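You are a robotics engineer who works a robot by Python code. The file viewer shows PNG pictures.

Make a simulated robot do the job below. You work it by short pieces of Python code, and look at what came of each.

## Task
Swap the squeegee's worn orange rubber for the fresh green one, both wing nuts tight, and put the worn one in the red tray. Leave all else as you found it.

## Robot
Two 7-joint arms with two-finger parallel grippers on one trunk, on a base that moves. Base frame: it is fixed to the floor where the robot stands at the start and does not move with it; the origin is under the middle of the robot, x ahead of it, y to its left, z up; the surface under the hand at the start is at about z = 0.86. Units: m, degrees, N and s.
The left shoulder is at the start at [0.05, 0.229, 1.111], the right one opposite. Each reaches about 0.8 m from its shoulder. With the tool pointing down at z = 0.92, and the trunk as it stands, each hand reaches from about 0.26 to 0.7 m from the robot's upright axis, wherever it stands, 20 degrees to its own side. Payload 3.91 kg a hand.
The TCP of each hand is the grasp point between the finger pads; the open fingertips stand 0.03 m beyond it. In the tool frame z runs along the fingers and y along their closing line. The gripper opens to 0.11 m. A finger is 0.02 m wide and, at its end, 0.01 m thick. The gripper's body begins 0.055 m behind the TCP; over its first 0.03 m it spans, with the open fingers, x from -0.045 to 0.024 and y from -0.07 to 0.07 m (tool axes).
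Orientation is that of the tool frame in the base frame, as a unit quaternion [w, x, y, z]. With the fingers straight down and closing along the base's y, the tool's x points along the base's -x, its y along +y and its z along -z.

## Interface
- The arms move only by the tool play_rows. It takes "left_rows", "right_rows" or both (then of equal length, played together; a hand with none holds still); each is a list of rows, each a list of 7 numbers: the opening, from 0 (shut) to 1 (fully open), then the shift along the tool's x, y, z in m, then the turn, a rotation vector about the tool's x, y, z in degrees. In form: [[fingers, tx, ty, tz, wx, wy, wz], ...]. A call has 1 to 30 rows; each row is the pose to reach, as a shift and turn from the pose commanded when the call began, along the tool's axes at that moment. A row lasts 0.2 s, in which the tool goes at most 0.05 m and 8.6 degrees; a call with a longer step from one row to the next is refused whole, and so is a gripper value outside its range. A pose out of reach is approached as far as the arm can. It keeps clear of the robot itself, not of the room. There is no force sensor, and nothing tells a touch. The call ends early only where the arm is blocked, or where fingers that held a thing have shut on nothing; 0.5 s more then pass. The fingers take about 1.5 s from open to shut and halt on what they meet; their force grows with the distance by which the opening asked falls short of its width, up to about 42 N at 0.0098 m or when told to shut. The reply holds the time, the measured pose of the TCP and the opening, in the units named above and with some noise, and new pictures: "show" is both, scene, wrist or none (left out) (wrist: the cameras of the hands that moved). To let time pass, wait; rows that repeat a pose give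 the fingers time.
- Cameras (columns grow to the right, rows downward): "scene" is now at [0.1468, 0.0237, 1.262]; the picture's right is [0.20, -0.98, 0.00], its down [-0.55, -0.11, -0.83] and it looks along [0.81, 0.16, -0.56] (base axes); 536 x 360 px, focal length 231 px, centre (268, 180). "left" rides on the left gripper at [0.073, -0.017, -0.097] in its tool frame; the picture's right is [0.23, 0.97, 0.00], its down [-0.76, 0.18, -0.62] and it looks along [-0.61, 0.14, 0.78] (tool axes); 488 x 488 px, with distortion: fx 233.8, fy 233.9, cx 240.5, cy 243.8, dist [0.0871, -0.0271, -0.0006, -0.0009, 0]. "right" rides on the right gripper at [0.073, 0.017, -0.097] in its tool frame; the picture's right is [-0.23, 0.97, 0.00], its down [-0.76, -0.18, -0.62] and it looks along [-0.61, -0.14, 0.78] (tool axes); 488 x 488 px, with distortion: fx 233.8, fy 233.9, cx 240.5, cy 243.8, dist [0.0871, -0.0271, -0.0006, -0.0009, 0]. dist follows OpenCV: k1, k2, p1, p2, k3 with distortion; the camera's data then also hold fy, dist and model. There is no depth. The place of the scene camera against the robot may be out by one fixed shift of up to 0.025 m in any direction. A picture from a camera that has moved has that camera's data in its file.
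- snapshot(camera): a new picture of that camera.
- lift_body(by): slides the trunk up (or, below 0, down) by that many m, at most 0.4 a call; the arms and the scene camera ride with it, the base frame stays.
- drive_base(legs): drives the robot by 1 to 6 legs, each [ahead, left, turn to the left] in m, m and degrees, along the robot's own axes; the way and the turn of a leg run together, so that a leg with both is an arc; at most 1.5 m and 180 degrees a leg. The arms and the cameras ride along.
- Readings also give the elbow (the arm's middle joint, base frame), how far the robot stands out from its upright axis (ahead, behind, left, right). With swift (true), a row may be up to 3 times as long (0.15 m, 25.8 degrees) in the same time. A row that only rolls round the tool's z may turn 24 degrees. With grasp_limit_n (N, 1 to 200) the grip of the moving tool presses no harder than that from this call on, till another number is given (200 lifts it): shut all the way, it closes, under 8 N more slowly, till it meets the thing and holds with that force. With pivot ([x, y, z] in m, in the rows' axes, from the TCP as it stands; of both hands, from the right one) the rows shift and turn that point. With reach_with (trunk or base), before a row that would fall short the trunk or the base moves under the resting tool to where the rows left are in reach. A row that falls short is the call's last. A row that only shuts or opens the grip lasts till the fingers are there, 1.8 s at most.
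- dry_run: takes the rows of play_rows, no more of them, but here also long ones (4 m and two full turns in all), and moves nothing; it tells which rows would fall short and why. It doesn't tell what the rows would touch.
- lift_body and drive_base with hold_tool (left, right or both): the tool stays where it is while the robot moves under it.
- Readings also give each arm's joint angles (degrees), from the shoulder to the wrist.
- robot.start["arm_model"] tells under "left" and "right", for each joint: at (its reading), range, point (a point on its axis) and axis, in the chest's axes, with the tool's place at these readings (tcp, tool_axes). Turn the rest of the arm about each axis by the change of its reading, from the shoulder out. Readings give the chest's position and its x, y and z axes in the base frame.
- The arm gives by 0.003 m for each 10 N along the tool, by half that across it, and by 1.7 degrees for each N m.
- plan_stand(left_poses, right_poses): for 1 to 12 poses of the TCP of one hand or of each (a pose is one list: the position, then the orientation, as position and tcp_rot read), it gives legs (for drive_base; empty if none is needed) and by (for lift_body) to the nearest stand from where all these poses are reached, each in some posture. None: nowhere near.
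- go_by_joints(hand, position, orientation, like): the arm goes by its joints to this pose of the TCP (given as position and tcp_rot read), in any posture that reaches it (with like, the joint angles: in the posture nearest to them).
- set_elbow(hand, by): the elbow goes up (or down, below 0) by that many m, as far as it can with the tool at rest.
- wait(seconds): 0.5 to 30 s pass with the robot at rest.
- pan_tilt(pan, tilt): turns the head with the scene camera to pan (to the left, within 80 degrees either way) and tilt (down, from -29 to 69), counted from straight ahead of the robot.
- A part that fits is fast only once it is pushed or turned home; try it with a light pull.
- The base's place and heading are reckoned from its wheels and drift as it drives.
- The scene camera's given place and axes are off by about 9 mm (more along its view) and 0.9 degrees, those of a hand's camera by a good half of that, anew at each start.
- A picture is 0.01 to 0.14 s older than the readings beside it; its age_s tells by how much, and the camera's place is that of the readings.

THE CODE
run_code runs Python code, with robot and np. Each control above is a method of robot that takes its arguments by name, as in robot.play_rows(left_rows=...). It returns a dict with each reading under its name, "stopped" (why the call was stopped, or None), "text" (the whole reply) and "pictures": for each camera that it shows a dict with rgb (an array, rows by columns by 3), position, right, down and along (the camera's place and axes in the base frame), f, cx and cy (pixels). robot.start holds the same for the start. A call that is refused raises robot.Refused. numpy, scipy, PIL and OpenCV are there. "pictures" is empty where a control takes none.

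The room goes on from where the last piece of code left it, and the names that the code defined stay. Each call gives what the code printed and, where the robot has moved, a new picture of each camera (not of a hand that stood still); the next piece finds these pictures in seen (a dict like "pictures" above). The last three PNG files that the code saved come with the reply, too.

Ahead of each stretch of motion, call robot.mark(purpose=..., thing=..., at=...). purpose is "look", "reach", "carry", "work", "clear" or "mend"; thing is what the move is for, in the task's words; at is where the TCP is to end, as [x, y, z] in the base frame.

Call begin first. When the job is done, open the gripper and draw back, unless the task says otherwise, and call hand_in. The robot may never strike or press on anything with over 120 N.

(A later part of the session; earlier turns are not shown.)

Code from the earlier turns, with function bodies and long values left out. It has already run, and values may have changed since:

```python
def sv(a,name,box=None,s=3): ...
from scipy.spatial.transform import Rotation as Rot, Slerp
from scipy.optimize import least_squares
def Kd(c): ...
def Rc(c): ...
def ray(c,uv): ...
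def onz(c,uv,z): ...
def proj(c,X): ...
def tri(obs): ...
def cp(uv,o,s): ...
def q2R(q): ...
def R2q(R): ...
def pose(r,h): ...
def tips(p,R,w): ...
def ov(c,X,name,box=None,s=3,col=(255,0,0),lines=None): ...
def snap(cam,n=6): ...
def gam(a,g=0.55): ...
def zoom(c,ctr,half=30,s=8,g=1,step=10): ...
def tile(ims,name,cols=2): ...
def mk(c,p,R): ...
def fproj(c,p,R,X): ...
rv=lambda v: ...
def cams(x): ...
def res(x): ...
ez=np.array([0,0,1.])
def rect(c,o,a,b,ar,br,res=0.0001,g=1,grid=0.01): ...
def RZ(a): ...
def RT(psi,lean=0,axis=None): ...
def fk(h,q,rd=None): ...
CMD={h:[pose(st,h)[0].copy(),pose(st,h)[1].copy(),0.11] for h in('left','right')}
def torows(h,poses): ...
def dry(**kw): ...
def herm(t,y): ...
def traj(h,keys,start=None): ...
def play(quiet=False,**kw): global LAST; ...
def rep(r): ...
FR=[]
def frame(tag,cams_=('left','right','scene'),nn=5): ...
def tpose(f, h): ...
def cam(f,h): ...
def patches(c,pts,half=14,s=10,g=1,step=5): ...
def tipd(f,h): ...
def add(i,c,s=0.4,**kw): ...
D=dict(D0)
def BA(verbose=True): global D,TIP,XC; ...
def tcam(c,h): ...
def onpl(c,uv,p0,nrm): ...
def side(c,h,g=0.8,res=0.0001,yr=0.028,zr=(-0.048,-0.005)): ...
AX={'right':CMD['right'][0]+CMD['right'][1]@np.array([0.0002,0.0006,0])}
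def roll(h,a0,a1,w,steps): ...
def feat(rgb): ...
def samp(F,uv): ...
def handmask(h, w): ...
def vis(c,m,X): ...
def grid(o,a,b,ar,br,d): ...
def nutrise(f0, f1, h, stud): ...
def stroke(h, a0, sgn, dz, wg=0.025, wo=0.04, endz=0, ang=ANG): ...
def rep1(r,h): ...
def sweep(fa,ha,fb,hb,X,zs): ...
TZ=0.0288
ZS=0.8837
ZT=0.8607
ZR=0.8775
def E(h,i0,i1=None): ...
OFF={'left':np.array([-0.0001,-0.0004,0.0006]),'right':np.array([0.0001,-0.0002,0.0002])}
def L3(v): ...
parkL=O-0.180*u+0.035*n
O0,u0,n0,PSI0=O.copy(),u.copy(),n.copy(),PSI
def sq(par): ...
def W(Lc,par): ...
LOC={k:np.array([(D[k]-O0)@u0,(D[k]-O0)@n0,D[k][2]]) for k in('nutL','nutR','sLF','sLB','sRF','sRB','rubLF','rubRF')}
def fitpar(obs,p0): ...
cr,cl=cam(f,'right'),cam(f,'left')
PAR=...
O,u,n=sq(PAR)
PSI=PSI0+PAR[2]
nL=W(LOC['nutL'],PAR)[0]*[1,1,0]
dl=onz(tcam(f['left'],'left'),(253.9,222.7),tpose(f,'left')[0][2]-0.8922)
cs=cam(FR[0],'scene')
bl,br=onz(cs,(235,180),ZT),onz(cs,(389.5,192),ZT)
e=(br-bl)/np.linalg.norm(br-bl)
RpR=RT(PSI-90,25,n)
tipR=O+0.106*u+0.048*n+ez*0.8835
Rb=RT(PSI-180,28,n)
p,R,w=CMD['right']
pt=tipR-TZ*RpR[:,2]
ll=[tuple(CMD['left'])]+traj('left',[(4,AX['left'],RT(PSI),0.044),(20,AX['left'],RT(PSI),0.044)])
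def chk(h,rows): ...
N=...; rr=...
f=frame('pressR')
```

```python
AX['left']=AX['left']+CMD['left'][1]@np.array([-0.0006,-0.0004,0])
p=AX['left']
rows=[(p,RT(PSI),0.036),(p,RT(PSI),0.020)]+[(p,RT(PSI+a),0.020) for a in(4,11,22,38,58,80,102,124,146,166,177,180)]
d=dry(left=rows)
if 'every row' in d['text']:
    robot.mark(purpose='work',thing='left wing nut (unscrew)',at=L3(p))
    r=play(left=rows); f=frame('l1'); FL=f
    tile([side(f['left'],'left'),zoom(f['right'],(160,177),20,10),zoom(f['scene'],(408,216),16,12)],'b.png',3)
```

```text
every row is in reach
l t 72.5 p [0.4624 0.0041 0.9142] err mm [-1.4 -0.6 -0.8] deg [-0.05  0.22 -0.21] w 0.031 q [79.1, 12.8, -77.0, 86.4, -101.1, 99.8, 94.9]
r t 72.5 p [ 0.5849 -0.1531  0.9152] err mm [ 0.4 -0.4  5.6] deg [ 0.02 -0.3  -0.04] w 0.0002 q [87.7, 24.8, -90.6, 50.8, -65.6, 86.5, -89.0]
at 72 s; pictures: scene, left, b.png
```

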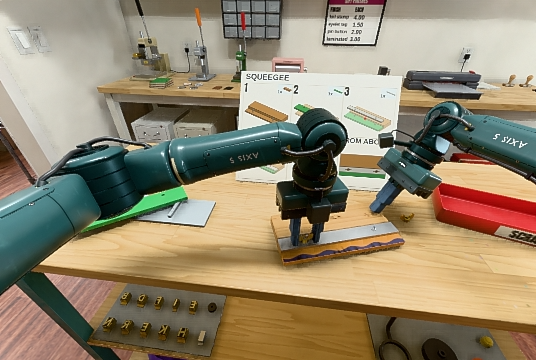

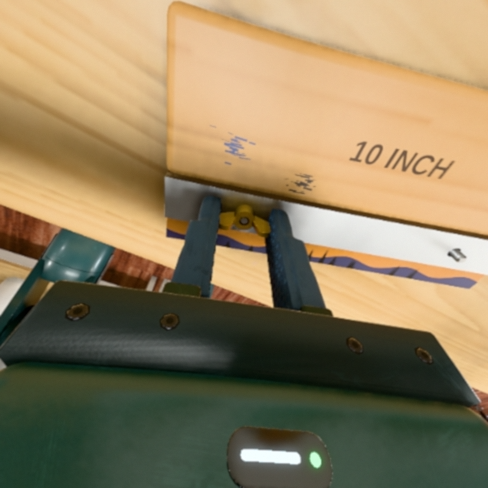

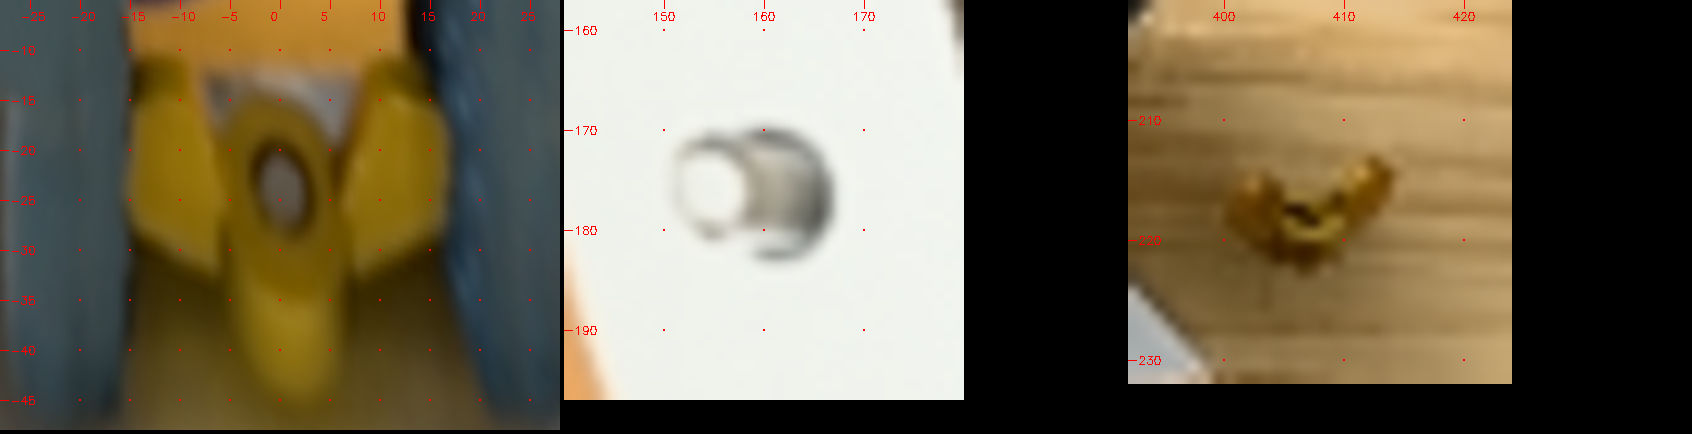

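```python
for k in range(2,10):
    dz=0.0005*(k-1)
    r=stroke('left',PSI,1,dz,endz=(0.003 if k>=8 else 0)); rep1(r,'left'); f=frame('l%d'%k,('left',)); d,b=nutrise(FL,f,'left',nL)
    print(k,'extra rise',d[2]-dz*1000)
    if abs(r['left_grip_width']-0.031)>0.0015 or b[0]<0.7: break
    if k>=8 and d[2]-dz*1000>1.8: break
tile([side(g['left'],'left') for g in FR[-6:]],'b.png',3)
```

```text
l t 78.1 err mm [-0.3 -1.4  0.4] deg [-0.14  0.09 -0.1 ] w 0.0308 q7 95.2
hand shift u,n,z -0.01 0.70 1.41 | nut in hand y 0.00 up 0.30 (c 0.99) | nut rise 0.60
2 extra rise 0.9127522764107208
l t 83.7 err mm [-0.8 -1.1  1.7] deg [0.   0.   0.12] w 0.0308 q7 95.5
hand shift u,n,z 0.04 0.65 2.03 | nut in hand y 0.00 up -0.70 (c 0.98) | nut rise 0.31
3 extra rise 1.0280377520840176
l t 89.3 err mm [-0.4  0.1  1.8] deg [-0.05  0.22 -0.21] w 0.0308 q7 95.0
hand shift u,n,z 0.08 1.22 2.84 | nut in hand y 0.00 up 1.10 (c 0.97) | nut rise 2.01
4 extra rise 1.3389004603014873
l t 94.9 err mm [-0.4  0.   1.8] deg [0.11 0.02 0.01] w 0.0308 q7 95.4
hand shift u,n,z 0.15 1.62 2.77 | nut in hand y 0.00 up 1.10 (c 0.96) | nut rise 1.30
5 extra rise 0.774491986253039
l t 100.5 err mm [-0.9 -0.2  0.5] deg [ 0.15  0.38 -0.1 ] w 0.0308 q7 95.1
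hand shift u,n,z -0.01 0.53 2.04 | nut in hand y 0.00 up 1.20 (c 0.97) | nut rise 2.41
6 extra rise -0.4579786711708973
l t 106.1 err mm [-1.7 -1.   1.2] deg [-0.02  0.11  0.12] w 0.0308 q7 95.6
hand shift u,n,z -0.05 0.83 3.51 | nut in hand y -0.25 up -0.40 (c 0.86) | nut rise 1.81
7 extra rise 0.5075034978959732
l t 111.8 err mm [ 0.4 -0.3  1. ] deg [-0.11 -0.02  0.01] w 0.0308 q7 95.4
hand shift u,n,z 0.68 1.65 6.82 | nut in hand y -0.25 up 0.40 (c 0.94) | nut rise 4.63
8 extra rise 3.321606335057279
at 112 s; pictures: scene, left, b.png
```

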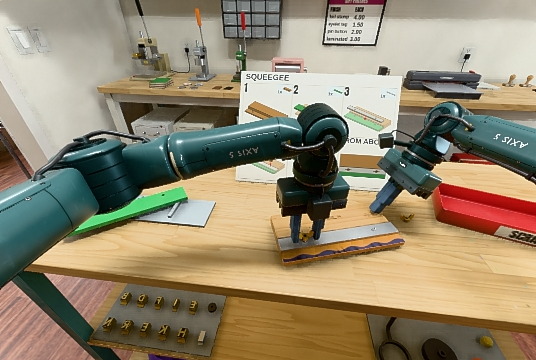

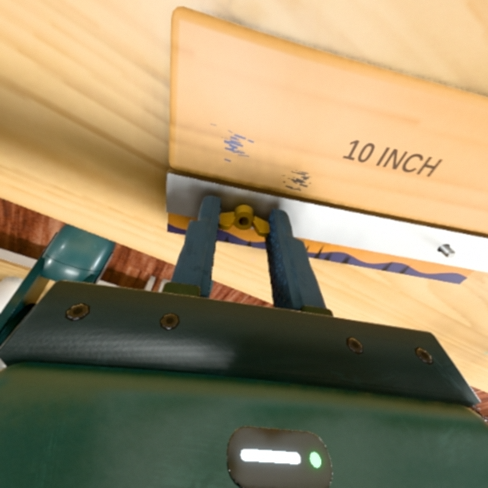

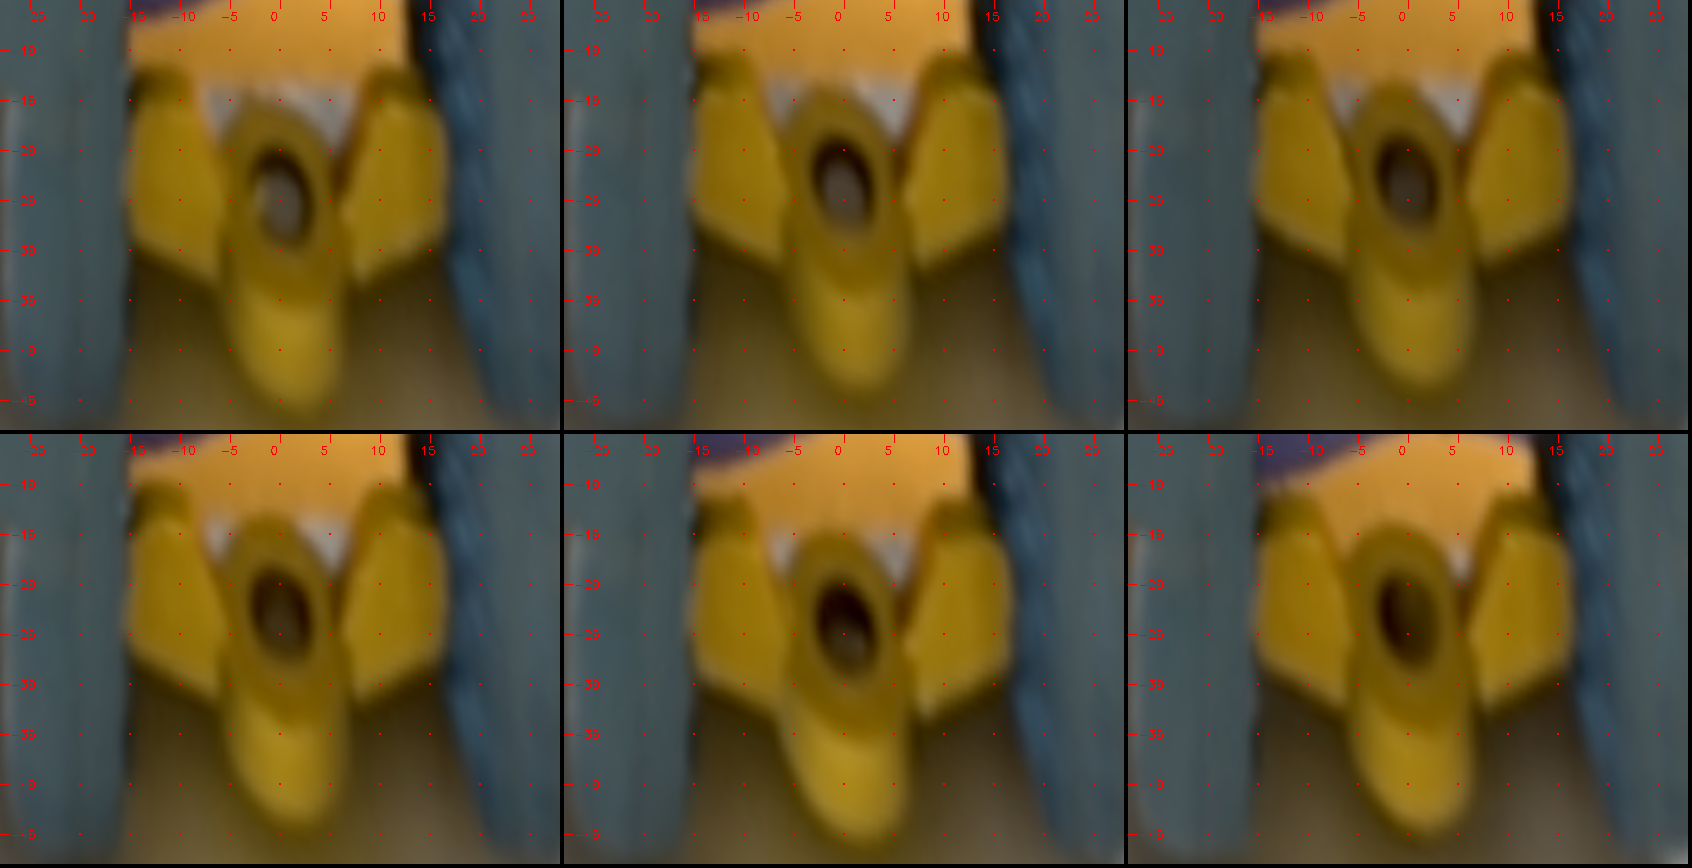

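```python
LEAN=25; WB=0.033; NB=-0.006; ZB=0.8737
def endpose(h,o,a,b,psi,gap,z):
    s=1 if h=='right' else -1
    R=RT(psi-180*s,s*LEAN,b); yo=R[:,1]*np.sign(R[:,1]@a*s)
    tip=o+s*(0.125+gap)*a+NB*b+ez*z
    return tip-TZ*R[:,2]-(WB/2+0.0003)*yo-OFF[h],R
OFF={'left':np.array([-0.0005,-0.0005,0.0007]),'right':np.array([0.0001,-0.0003,0.0003])}
pR,RbR=endpose('right',O,u,n,PSI,0.007,ZB); pL,RbL=endpose('left',O,u,n,PSI,0.007,ZB)
p,R,w=CMD['left']; pr,Rr,_=CMD['right']
def fitN(fn,h,N):
    while chk(h,fn(N))[1]>8.5: N+=1
    return N
fr_=lambda N:traj('right',[(3,pr,Rr,0),(7,pr+ez*0.022,Rr,0.0),(N,pR+ez*0.032,RbR,WB),(N+4,pR+ez*0.002,RbR,WB)])
N=fitN(fr_,'right',18); print(N); rr=fr_(N); M=N+4
pk=parkL+ez*0.8905
ll=traj('left',[(5,p+ez*0.018,R,w),(11,(p+parkL)/2*[1,1,0]+ez*0.945,R,w),(M-7,parkL+ez*0.912,R,w),(M,pk,R,w)])
d=dry(left=ll,right=rr)
if 'every row' in d['text']:
    robot.mark(purpose='carry',thing='left wing nut',at=L3(pk))
    r=play(left=ll,right=rr); f=frame('parkL'); PARKL=[pk.copy(),R.copy()]
    tile([side(f['left'],'left')],'b.png',1)
```

```text
23
every row is in reach
l t 117.4 p [0.4571 0.1087 0.8923] err mm [ 0.2 -0.4  1.8] deg [ 0.   0.  -0.1] w 0.0308 q [78.0, 31.4, -79.8, 99.1, -99.5, 95.4, 89.8]
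r t 117.4 p [ 0.5389 -0.185   0.9081] err mm [-0.4 -1.1 -0.5] deg [ 0.18 -0.14  0.08] w 0.0331 q [92.6, 37.2, -100.5, 69.9, -59.7, 79.3, 4.3]
at 117 s; pictures: scene, right, left, b.png
```

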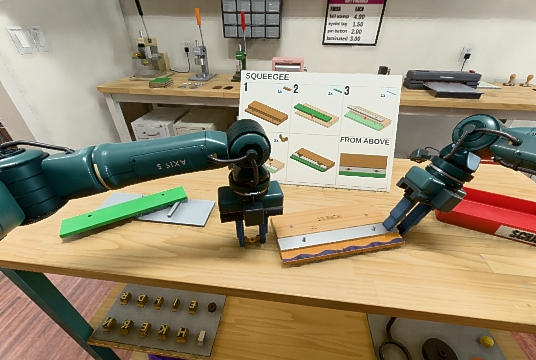

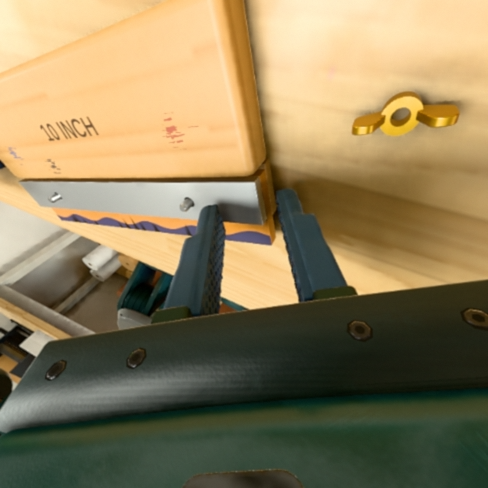

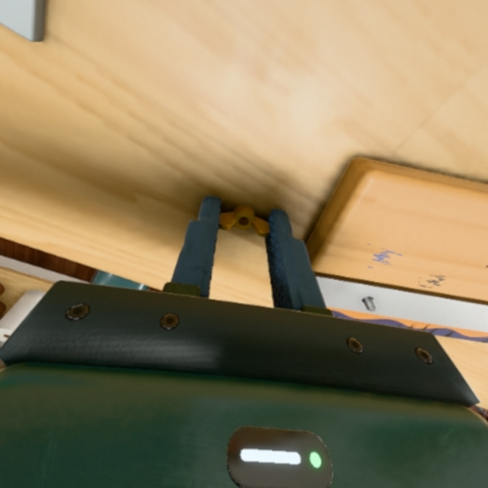

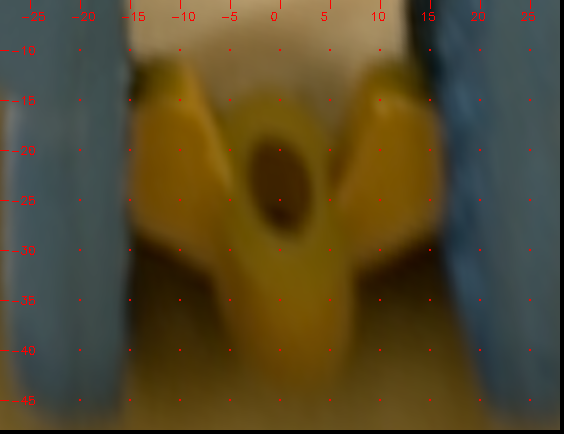

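```python
def box(par,a,b,z): return W([(a[0],b[0],z),(a[1],b[0],z),(a[1],b[1],z),(a[0],b[1],z),(a[0],b[0],z)],par)
HL=0.1247
def circ(c,r): return np.array([c+r*np.array([np.cos(t),np.sin(t),0]) for t in np.linspace(0,2*np.pi,17)])
def model(par): return [box(par,(-HL,HL),(-.014,.014),ZS),box(par,(-HL,HL),(-.036,.014),ZR)]+[circ(W([s*.0747,0,ZS],par)[0],0.0038) for s in(-1,1)]
cr=cam(f,'right'); print(proj(cr,W(LOC['sRB'],PAR)),proj(cr,W(LOC['sRF'],PAR)))
ov(cr,None,'a.png',(150,150,320,270),7,lines=model(PAR))
ok=np.abs(proj(cr,W(LOC['sRF'],PAR))[0]-(262,224)).max()<5
if ok:
    p,R,w=CMD['left']
    robot.mark(purpose='reach',thing='ends of the worn orange rubber',at=L3(pL))
    ll=[(p,R,0.042)]+traj('left',[(4,p+ez*0.034,R,0.042),(11,pL+ez*0.030,RbL,WB),(16,pL+ez*0.002,RbL,WB)],start=(p,R,0.042))
    print(chk('left',ll)); r=play(left=ll); f=frame('ends')
    ov(cam(f,'left'),None,'b.png',(170,160,340,280),7,lines=model(PAR))
```

```text
[[252.9751 182.2295]] [[261.7878 225.3788]]
(np.float64(0.012918429368398028), np.float64(5.320687960114305))
l t 122.0 p [0.4366 0.0527 0.9085] err mm [0.1 0.2 0.3] deg [-0.11 -0.04 -0.24] w 0.033 q [69.9, 37.3, -72.1, 113.0, -105.0, 76.0, 95.6]
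r t 122.0 p [ 0.5391 -0.185   0.908 ] err mm [-0.2 -1.1 -0.6] deg [ 0.18 -0.14  0.08] w 0.0331 q [92.6, 37.3, -100.5, 70.0, -59.7, 79.3, 4.3]
at 122 s; pictures: scene, left, a.png, b.png
```

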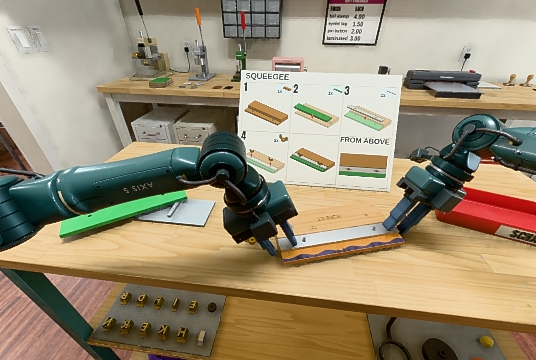

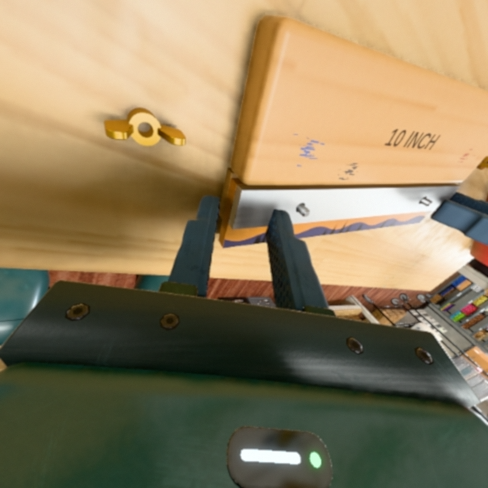

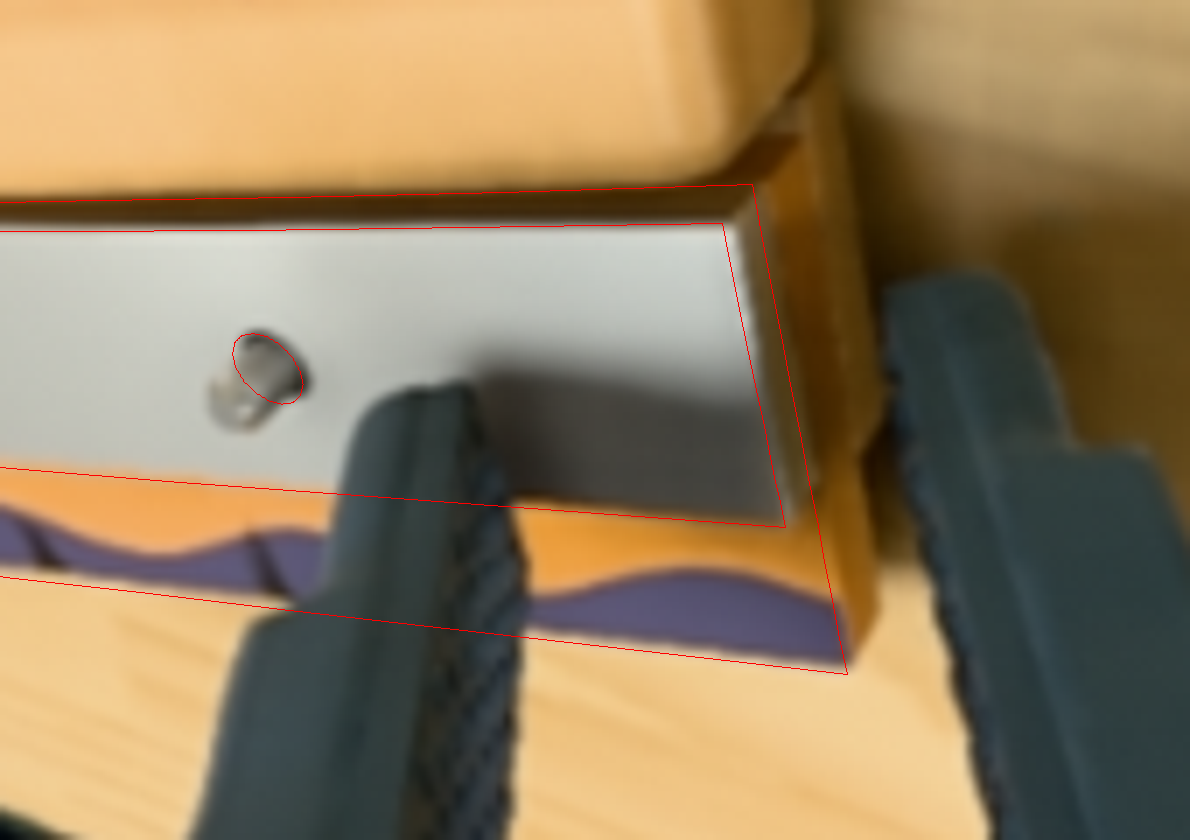

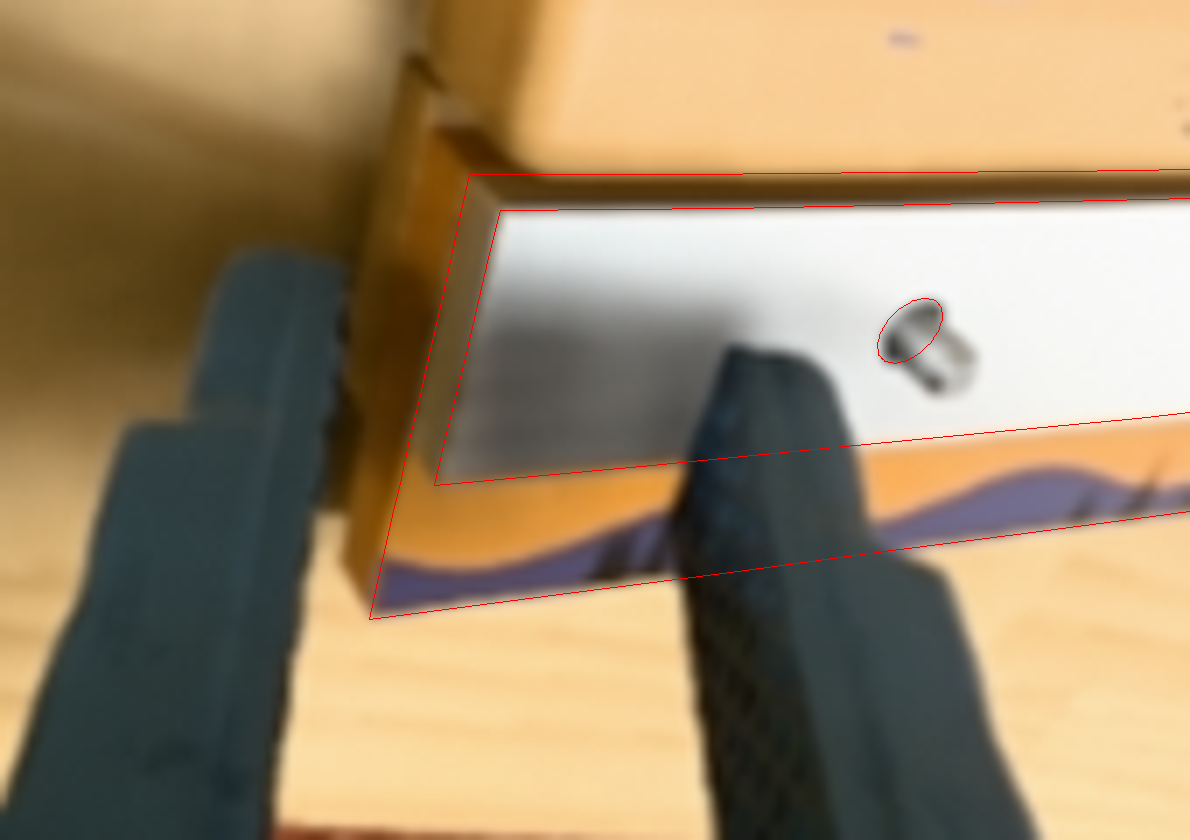

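```python
def both(keys,o=None):
    # keys: (row, du, dn, gap, z)
    return {h:traj(h,[(k[0],*endpose(h,O+k[1]*u+k[2]*n,u,n,PSI,k[3],k[4]),WB) for k in keys]) for h in('left','right')}
G=-0.0032
robot.mark(purpose='carry',thing='worn orange rubber with the clamp strip on it',at=L3(endpose('right',O+0.06*u-0.076*n,u,n,PSI,G,0.866)[0]))
r=play(**both([(4,0,0,0.0005,ZB),(7,0,0,G,ZB),(8,0,0,G,ZB),(12,0,0,G,ZB+0.005)])); f=frame('lift1')
for h in('left','right'): print(h,(tpose(f,h)[0]-CMD[h][0]-OFF[h])@u*1000)
up=lambda Ls,d:[a+d for a in Ls]
ov(cam(f,'right'),None,'a.png',(150,150,320,270),7,lines=up(model(PAR),ez*0.005))
ov(cam(f,'left'),None,'b.png',(170,160,340,280),7,lines=up(model(PAR),ez*0.005))
```

```text
l t 124.7 p [0.4402 0.0453 0.9108] err mm [-0.4  2.1 -0.4] deg [ 0.41  0.33 -0.18] w 0.0341 q [70.6, 35.2, -72.4, 111.4, -105.1, 77.0, 96.1]
r t 124.7 p [ 0.5364 -0.1797  0.9096] err mm [ 1.2 -5.1 -2. ] deg [-0.52 -0.35 -0.17] w 0.0339 q [93.9, 37.0, -102.3, 71.6, -59.3, 78.0, 5.8]
left -2.363239357116421
right 4.109508517943002
at 125 s; pictures: scene, right, left, a.png, b.png
```

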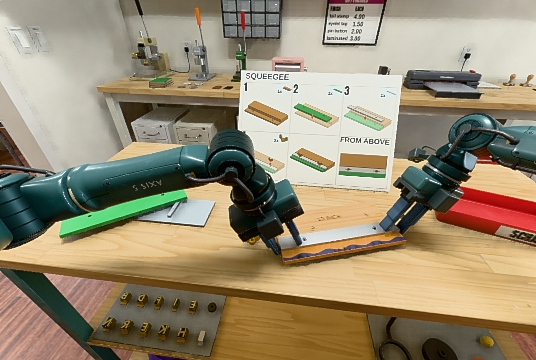

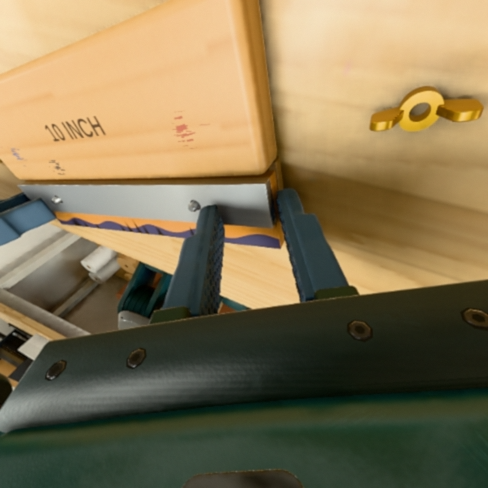

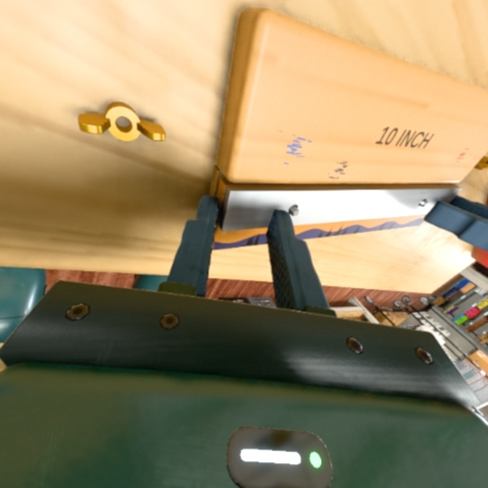

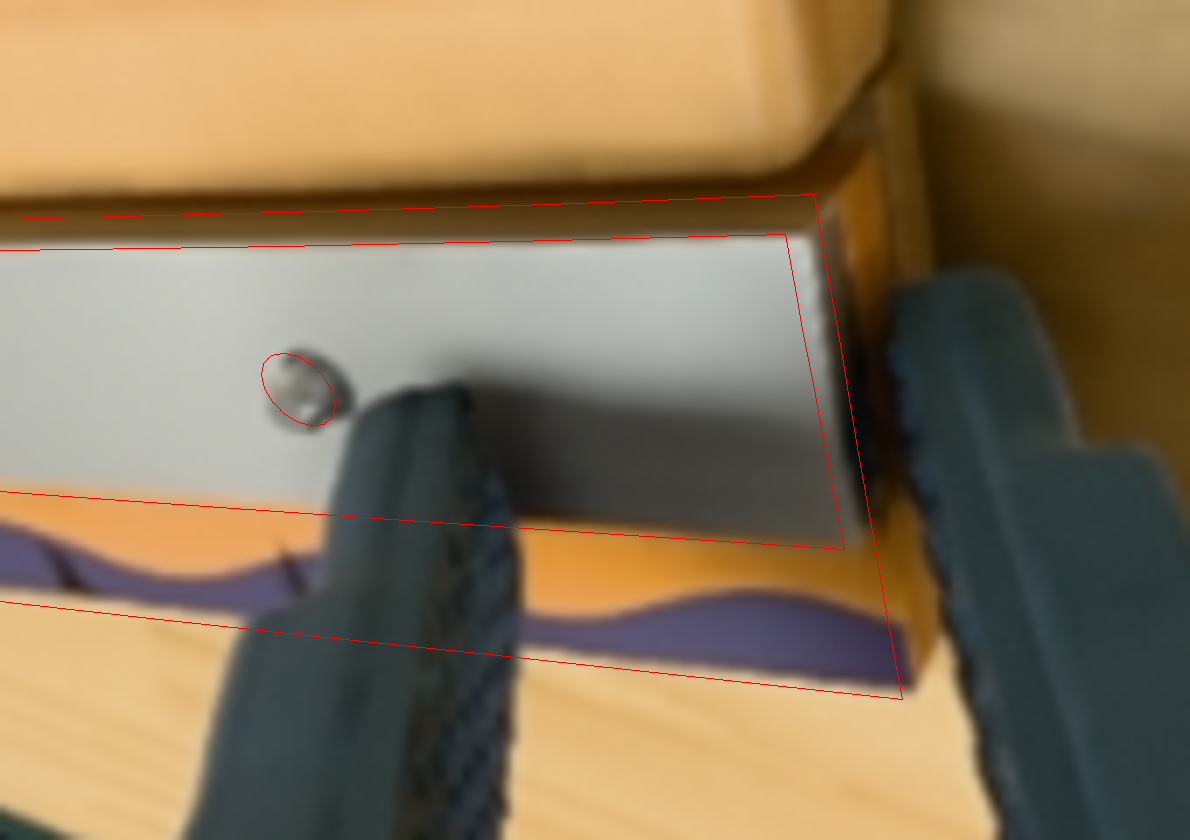

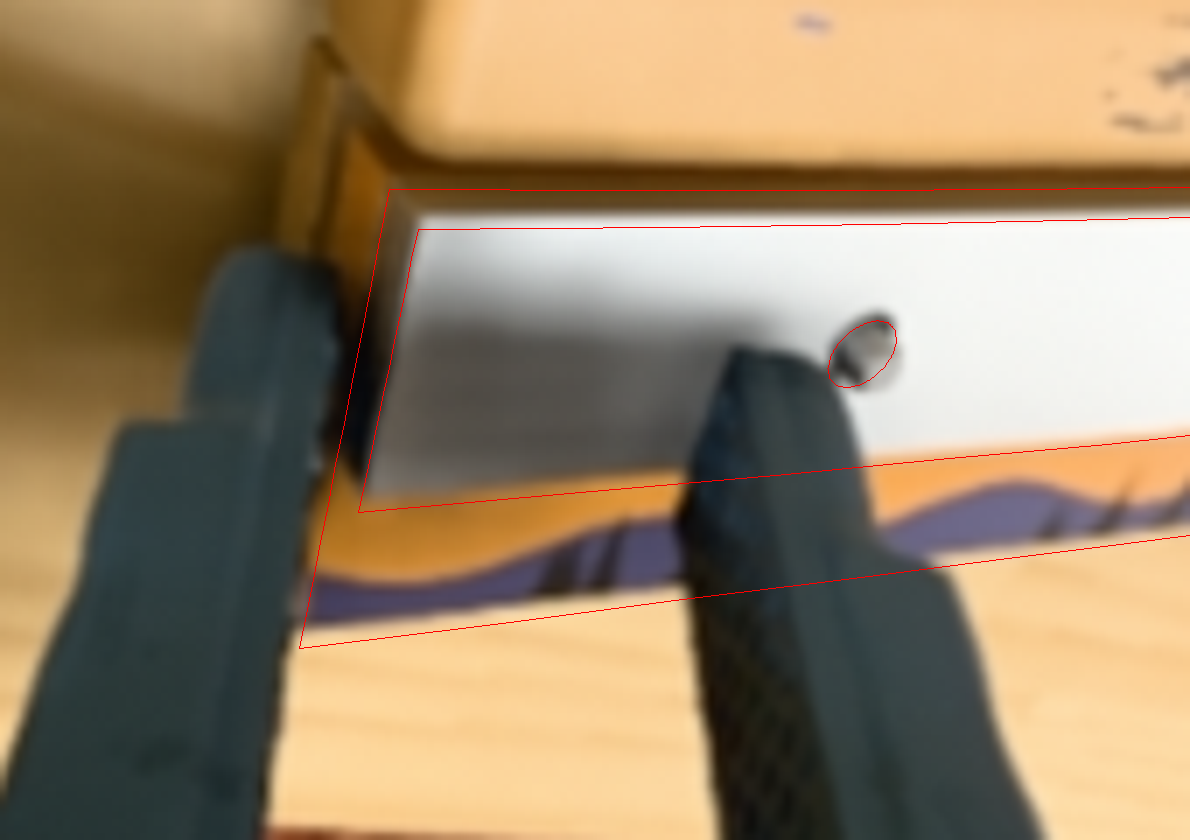

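```python
r=play(**both([(9,0,0,G,ZB+0.034)])); f=frame('lift2')
for h in('left','right'): print(h,(tpose(f,h)[0]-CMD[h][0]-OFF[h])@u*1000)
ov(cam(f,'right'),None,'a.png',(150,130,320,270),6,lines=up(model(PAR),ez*0.033))
ov(cam(f,'left'),None,'b.png',(170,140,340,280),6,lines=up(model(PAR),ez*0.033))
sv(f['scene']['rgb'],'c.png',(240,180,440,290),6)
```

```text
l t 127.0 p [0.4395 0.044  0.939 ] err mm [-1.1  0.8 -1.2] deg [ 0.52  0.35 -0.17] w 0.0341 q [73.5, 34.8, -70.3, 111.6, -102.0, 80.0, 96.8]
r t 127.0 p [ 0.5372 -0.1791  0.9402] err mm [ 2.  -4.5 -0.4] deg [-0.52 -0.35 -0.17] w 0.0341 q [96.6, 37.2, -101.1, 71.8, -58.5, 80.9, 7.2]
left -2.4559796639356617
right 3.475128889750404
at 127 s; pictures: scene, right, left, a.png, b.png, c.png
```

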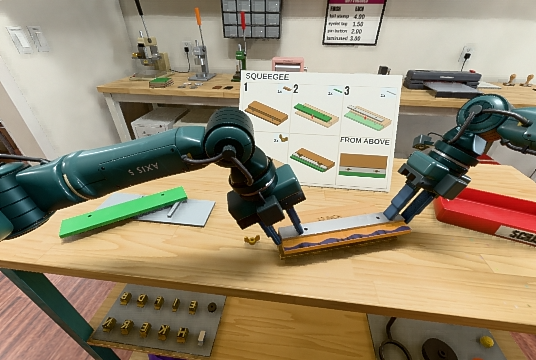

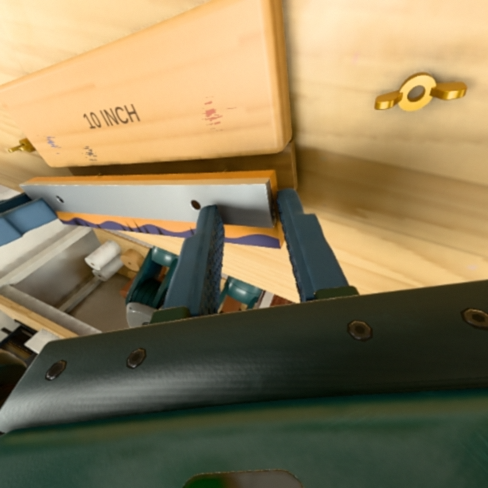

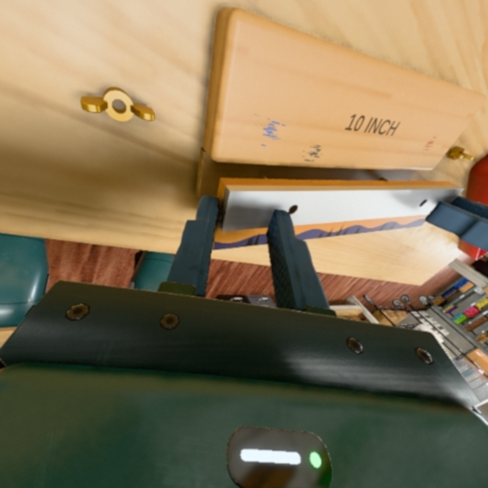

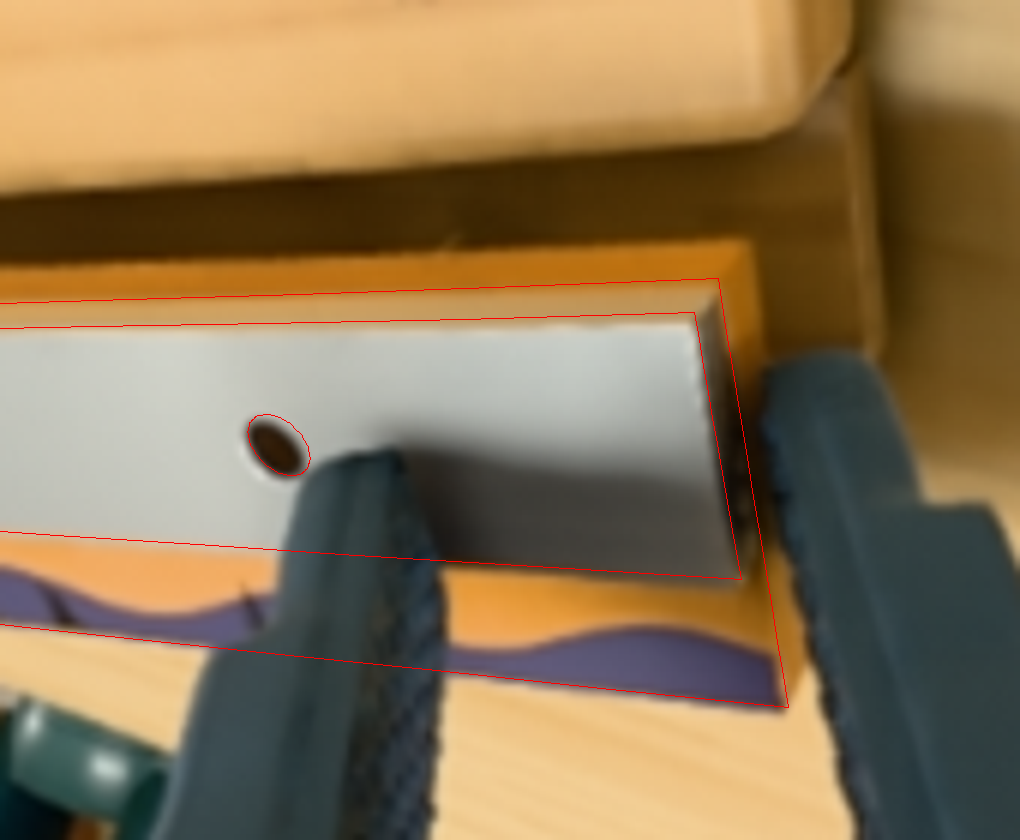

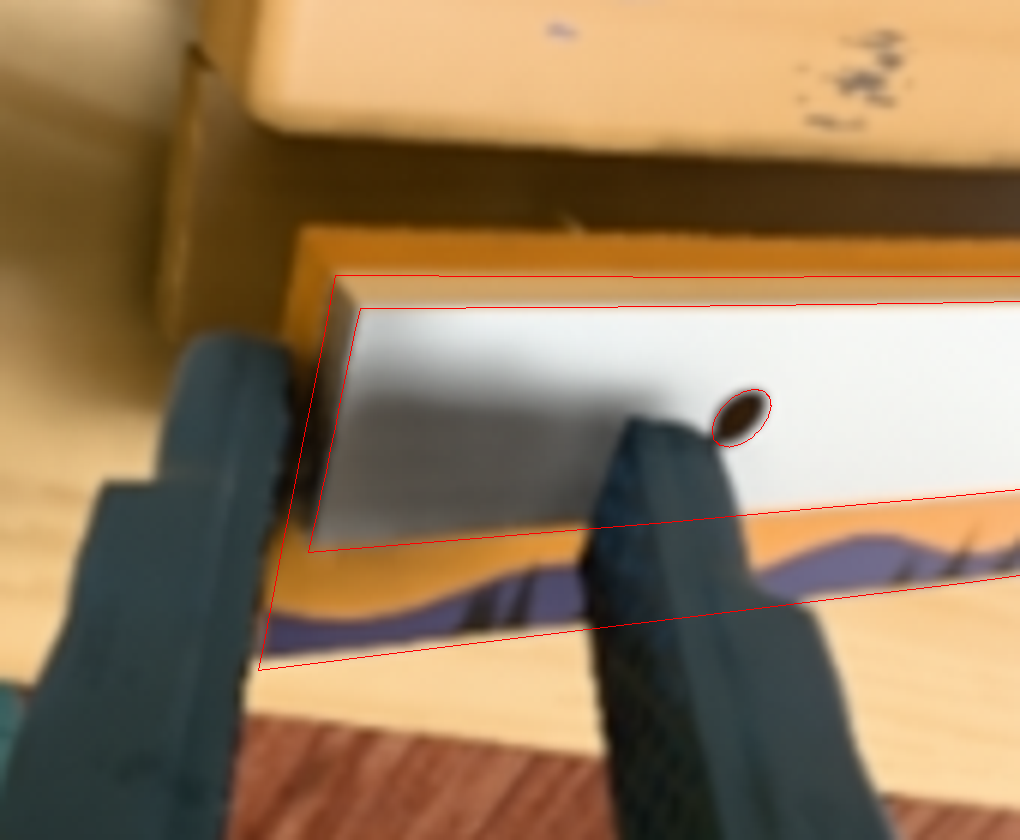

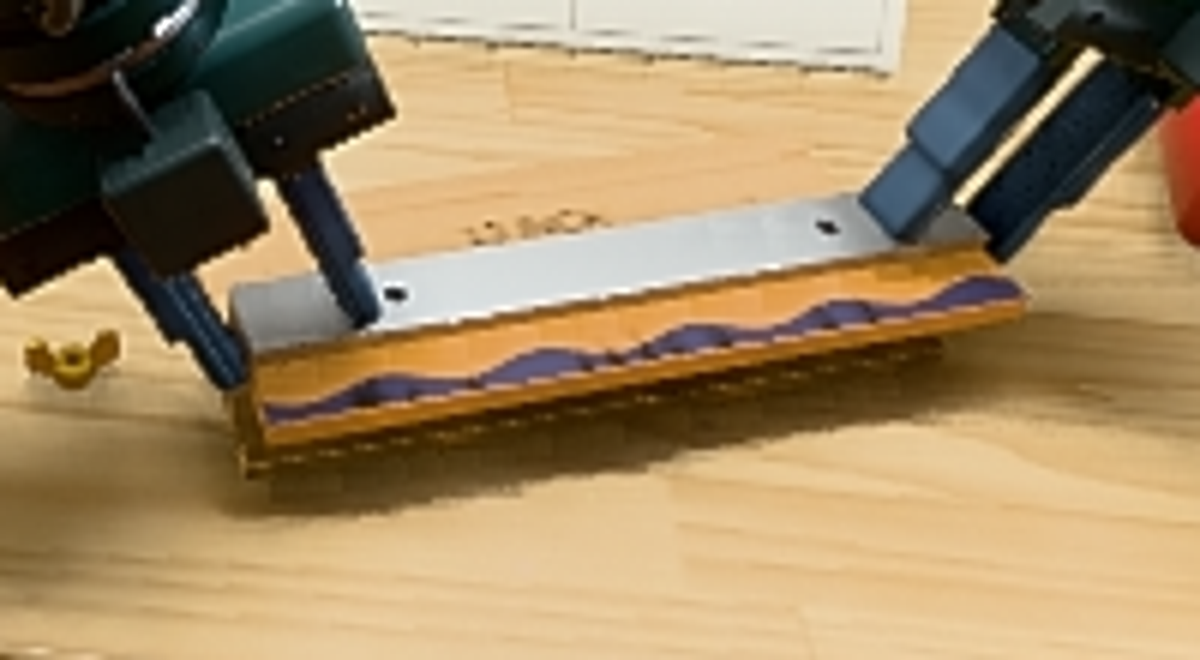

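```python
B=both([(9,0.036,-0.046,G,ZB+0.035),(16,0.066,-0.076,G,ZB+0.012),(23,0.066,-0.076,G,ZB-0.0078)])
d=dry(**B)
if 'every row' in d['text']:
    r=play(**B); f=frame('down')
    for h in('left','right'): print(h,(tpose(f,h)[0]-CMD[h][0]-OFF[h])@u*1000)
    sh=0.066*u-0.076*n-ez*0.008
    ov(cam(f,'right'),None,'a.png',(150,130,320,270),6,lines=up(model(PAR),sh))
    ov(cam(f,'left'),None,'b.png',(170,140,340,280),6,lines=up(model(PAR),sh))
    sv(f['scene']['rgb'],'c.png',(240,190,490,320),5)
```

```text
every row is in reach
l t 131.8 p [ 0.3965 -0.046   0.8997] err mm [-0.9  1.7  1.3] deg [ 0.54  0.24 -0.15] w 0.0341 q [71.3, 20.7, -78.0, 111.4, -113.3, 78.1, 111.0]
r t 131.8 p [ 0.493  -0.2686  0.8989] err mm [ 0.9 -3.1  0.1] deg [-0.52 -0.35 -0.17] w 0.0341 q [93.0, 52.7, -102.0, 81.4, -62.0, 79.4, 0.4]
left -2.456184958328758
right 3.2839099450237543
at 132 s; pictures: scene, right, left, a.png, b.png, c.png
```

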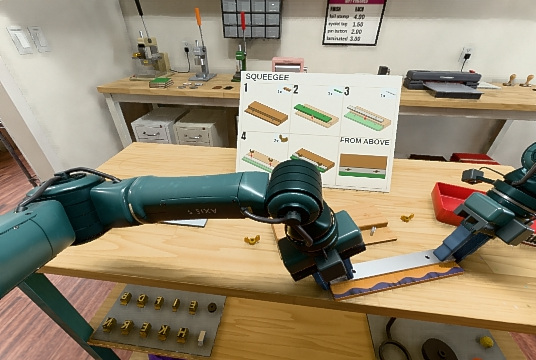

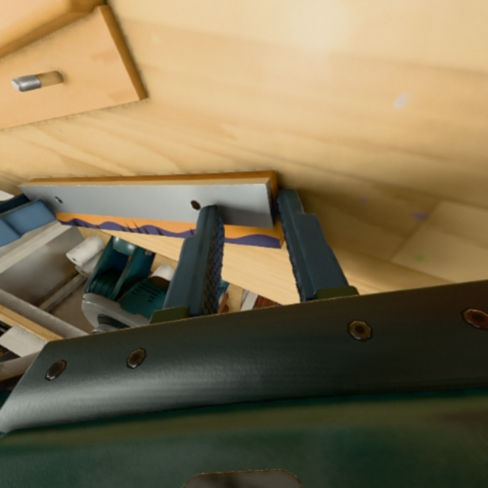

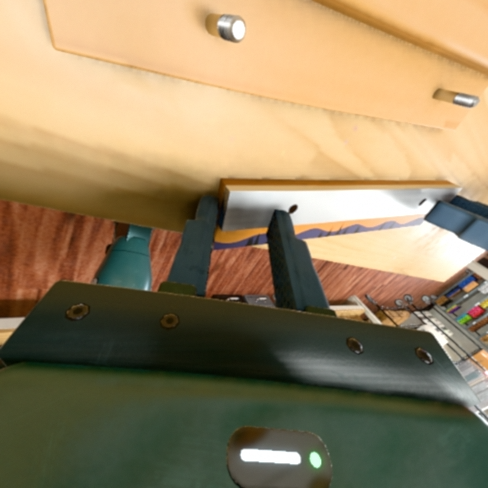

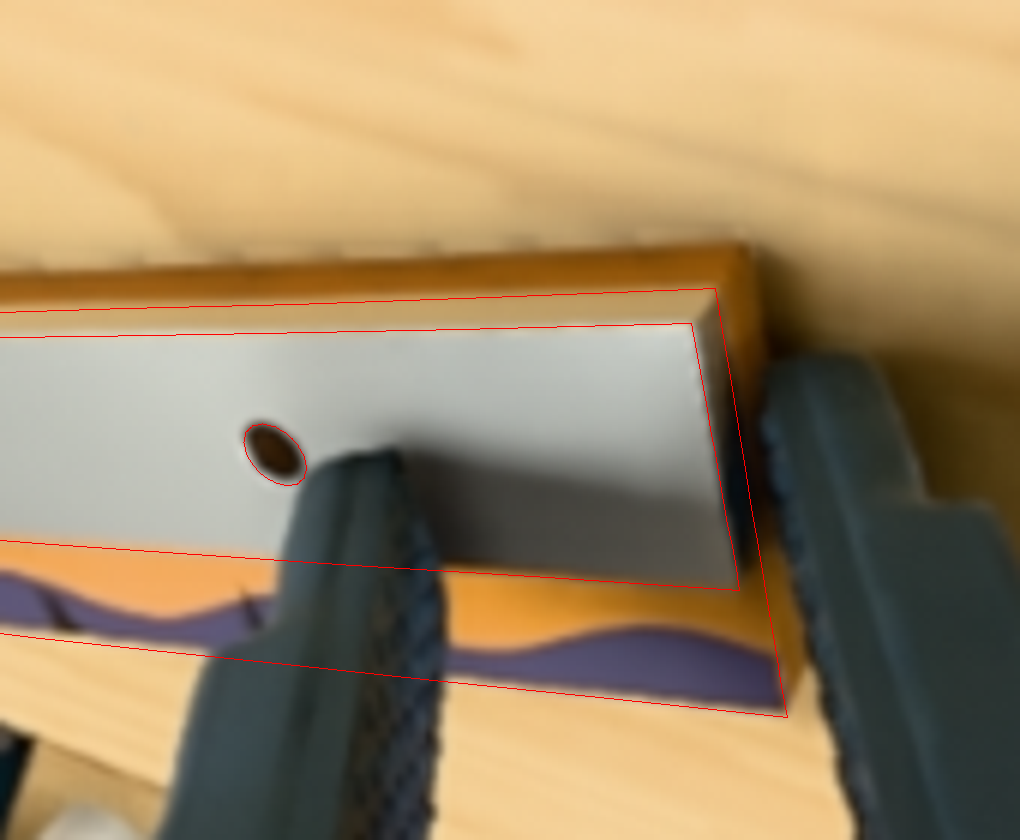

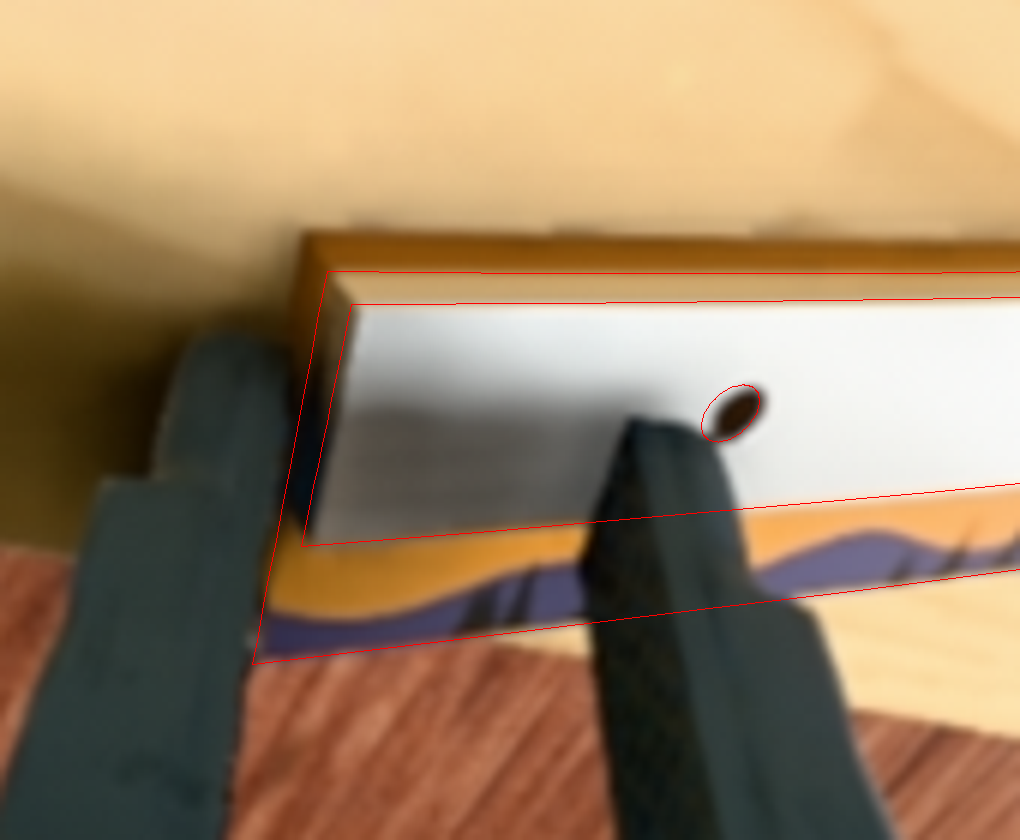

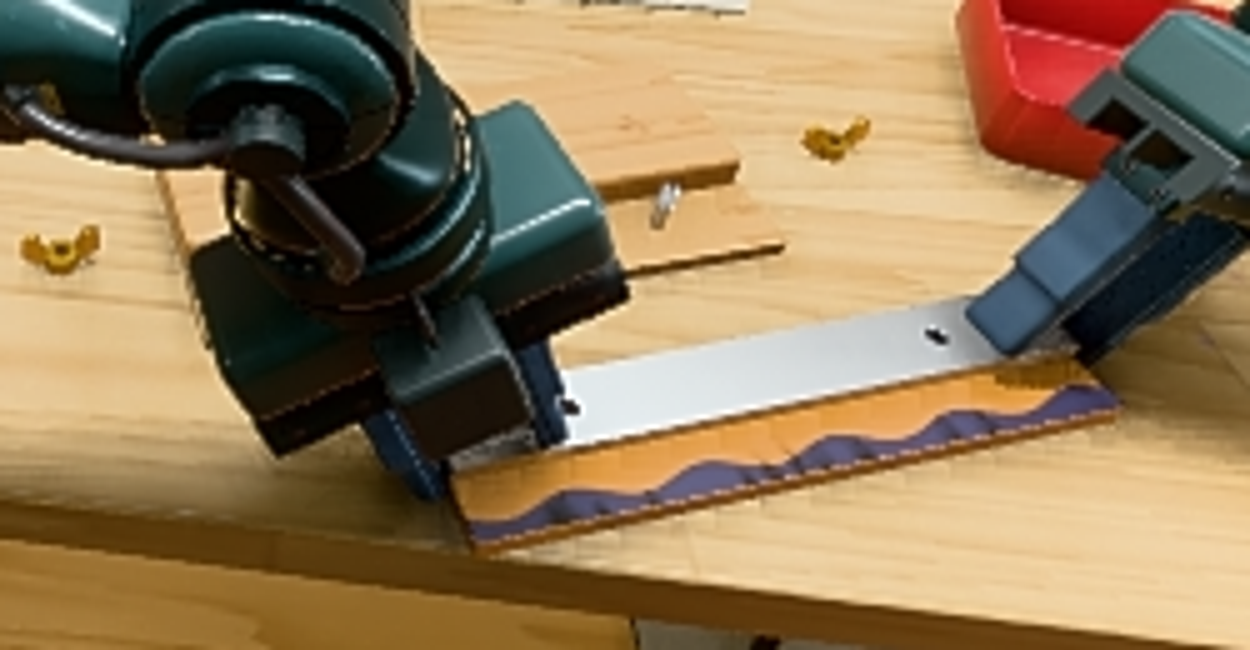

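```python
OS=O+0.066*u-0.076*n
ug=(D['holeR']-D['holeL'])*[1,1,0]; ug/=np.linalg.norm(ug); ng=np.array([-ug[1],ug[0],0]); PG=np.degrees(np.arctan2(ng[1],ng[0]))
cg=(D['holeR']+D['holeL'])/2*[1,1,0]-0.011*ng; print(cg,PG,D['holeR'])
eL=lambda g,z:endpose('left',OS,u,n,PSI,g,z); eR=lambda g,z:endpose('right',OS,u,n,PSI,g,z)
z0=ZB-0.0078
ll=traj('left',[(3,*eL(0.002,z0+0.0005),WB),(7,*eL(0.012,z0+0.045),WB),(14,np.array([0.42,0.16,0.99]),RT(170,-10,n),0.06),(23,cg+ez*0.965,RT(PG+90),0.07)])
rr=traj('right',[(3,*eR(0.002,z0+0.0005),WB),(8,*eR(0.016,z0+0.045),WB),(23,*eR(0.016,z0+0.045),WB)])
print(chk('left',ll)); d=dry(left=ll,right=rr)
if 'every row' in d['text']:
    robot.mark(purpose='reach',thing='fresh green rubber',at=L3(cg+ez*0.909))
    r=play(left=ll,right=rr); f=frame('g1')
```

```text
[0.4754 0.4017 0.    ] 42.53236351104394 [0.5341 0.3539 0.8849]
(np.float64(0.0364235694433113), np.float64(6.983984110215612))
every row is in reach
l t 136.9 p [0.4738 0.4011 0.9665] err mm [-1.6 -0.6  1.5] deg [-0.16  0.2  -0.07] w 0.0703 q [80.1, 64.7, -68.5, 89.5, -94.1, 102.6, -23.9]
r t 136.9 p [ 0.4998 -0.2848  0.9445] err mm [ 0.  -1.7  0.7] deg [ 0.18 -0.14  0.08] w 0.0331 q [98.4, 52.9, -102.3, 78.1, -58.7, 85.5, -1.3]
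at 137 s; pictures: scene, right, left
```

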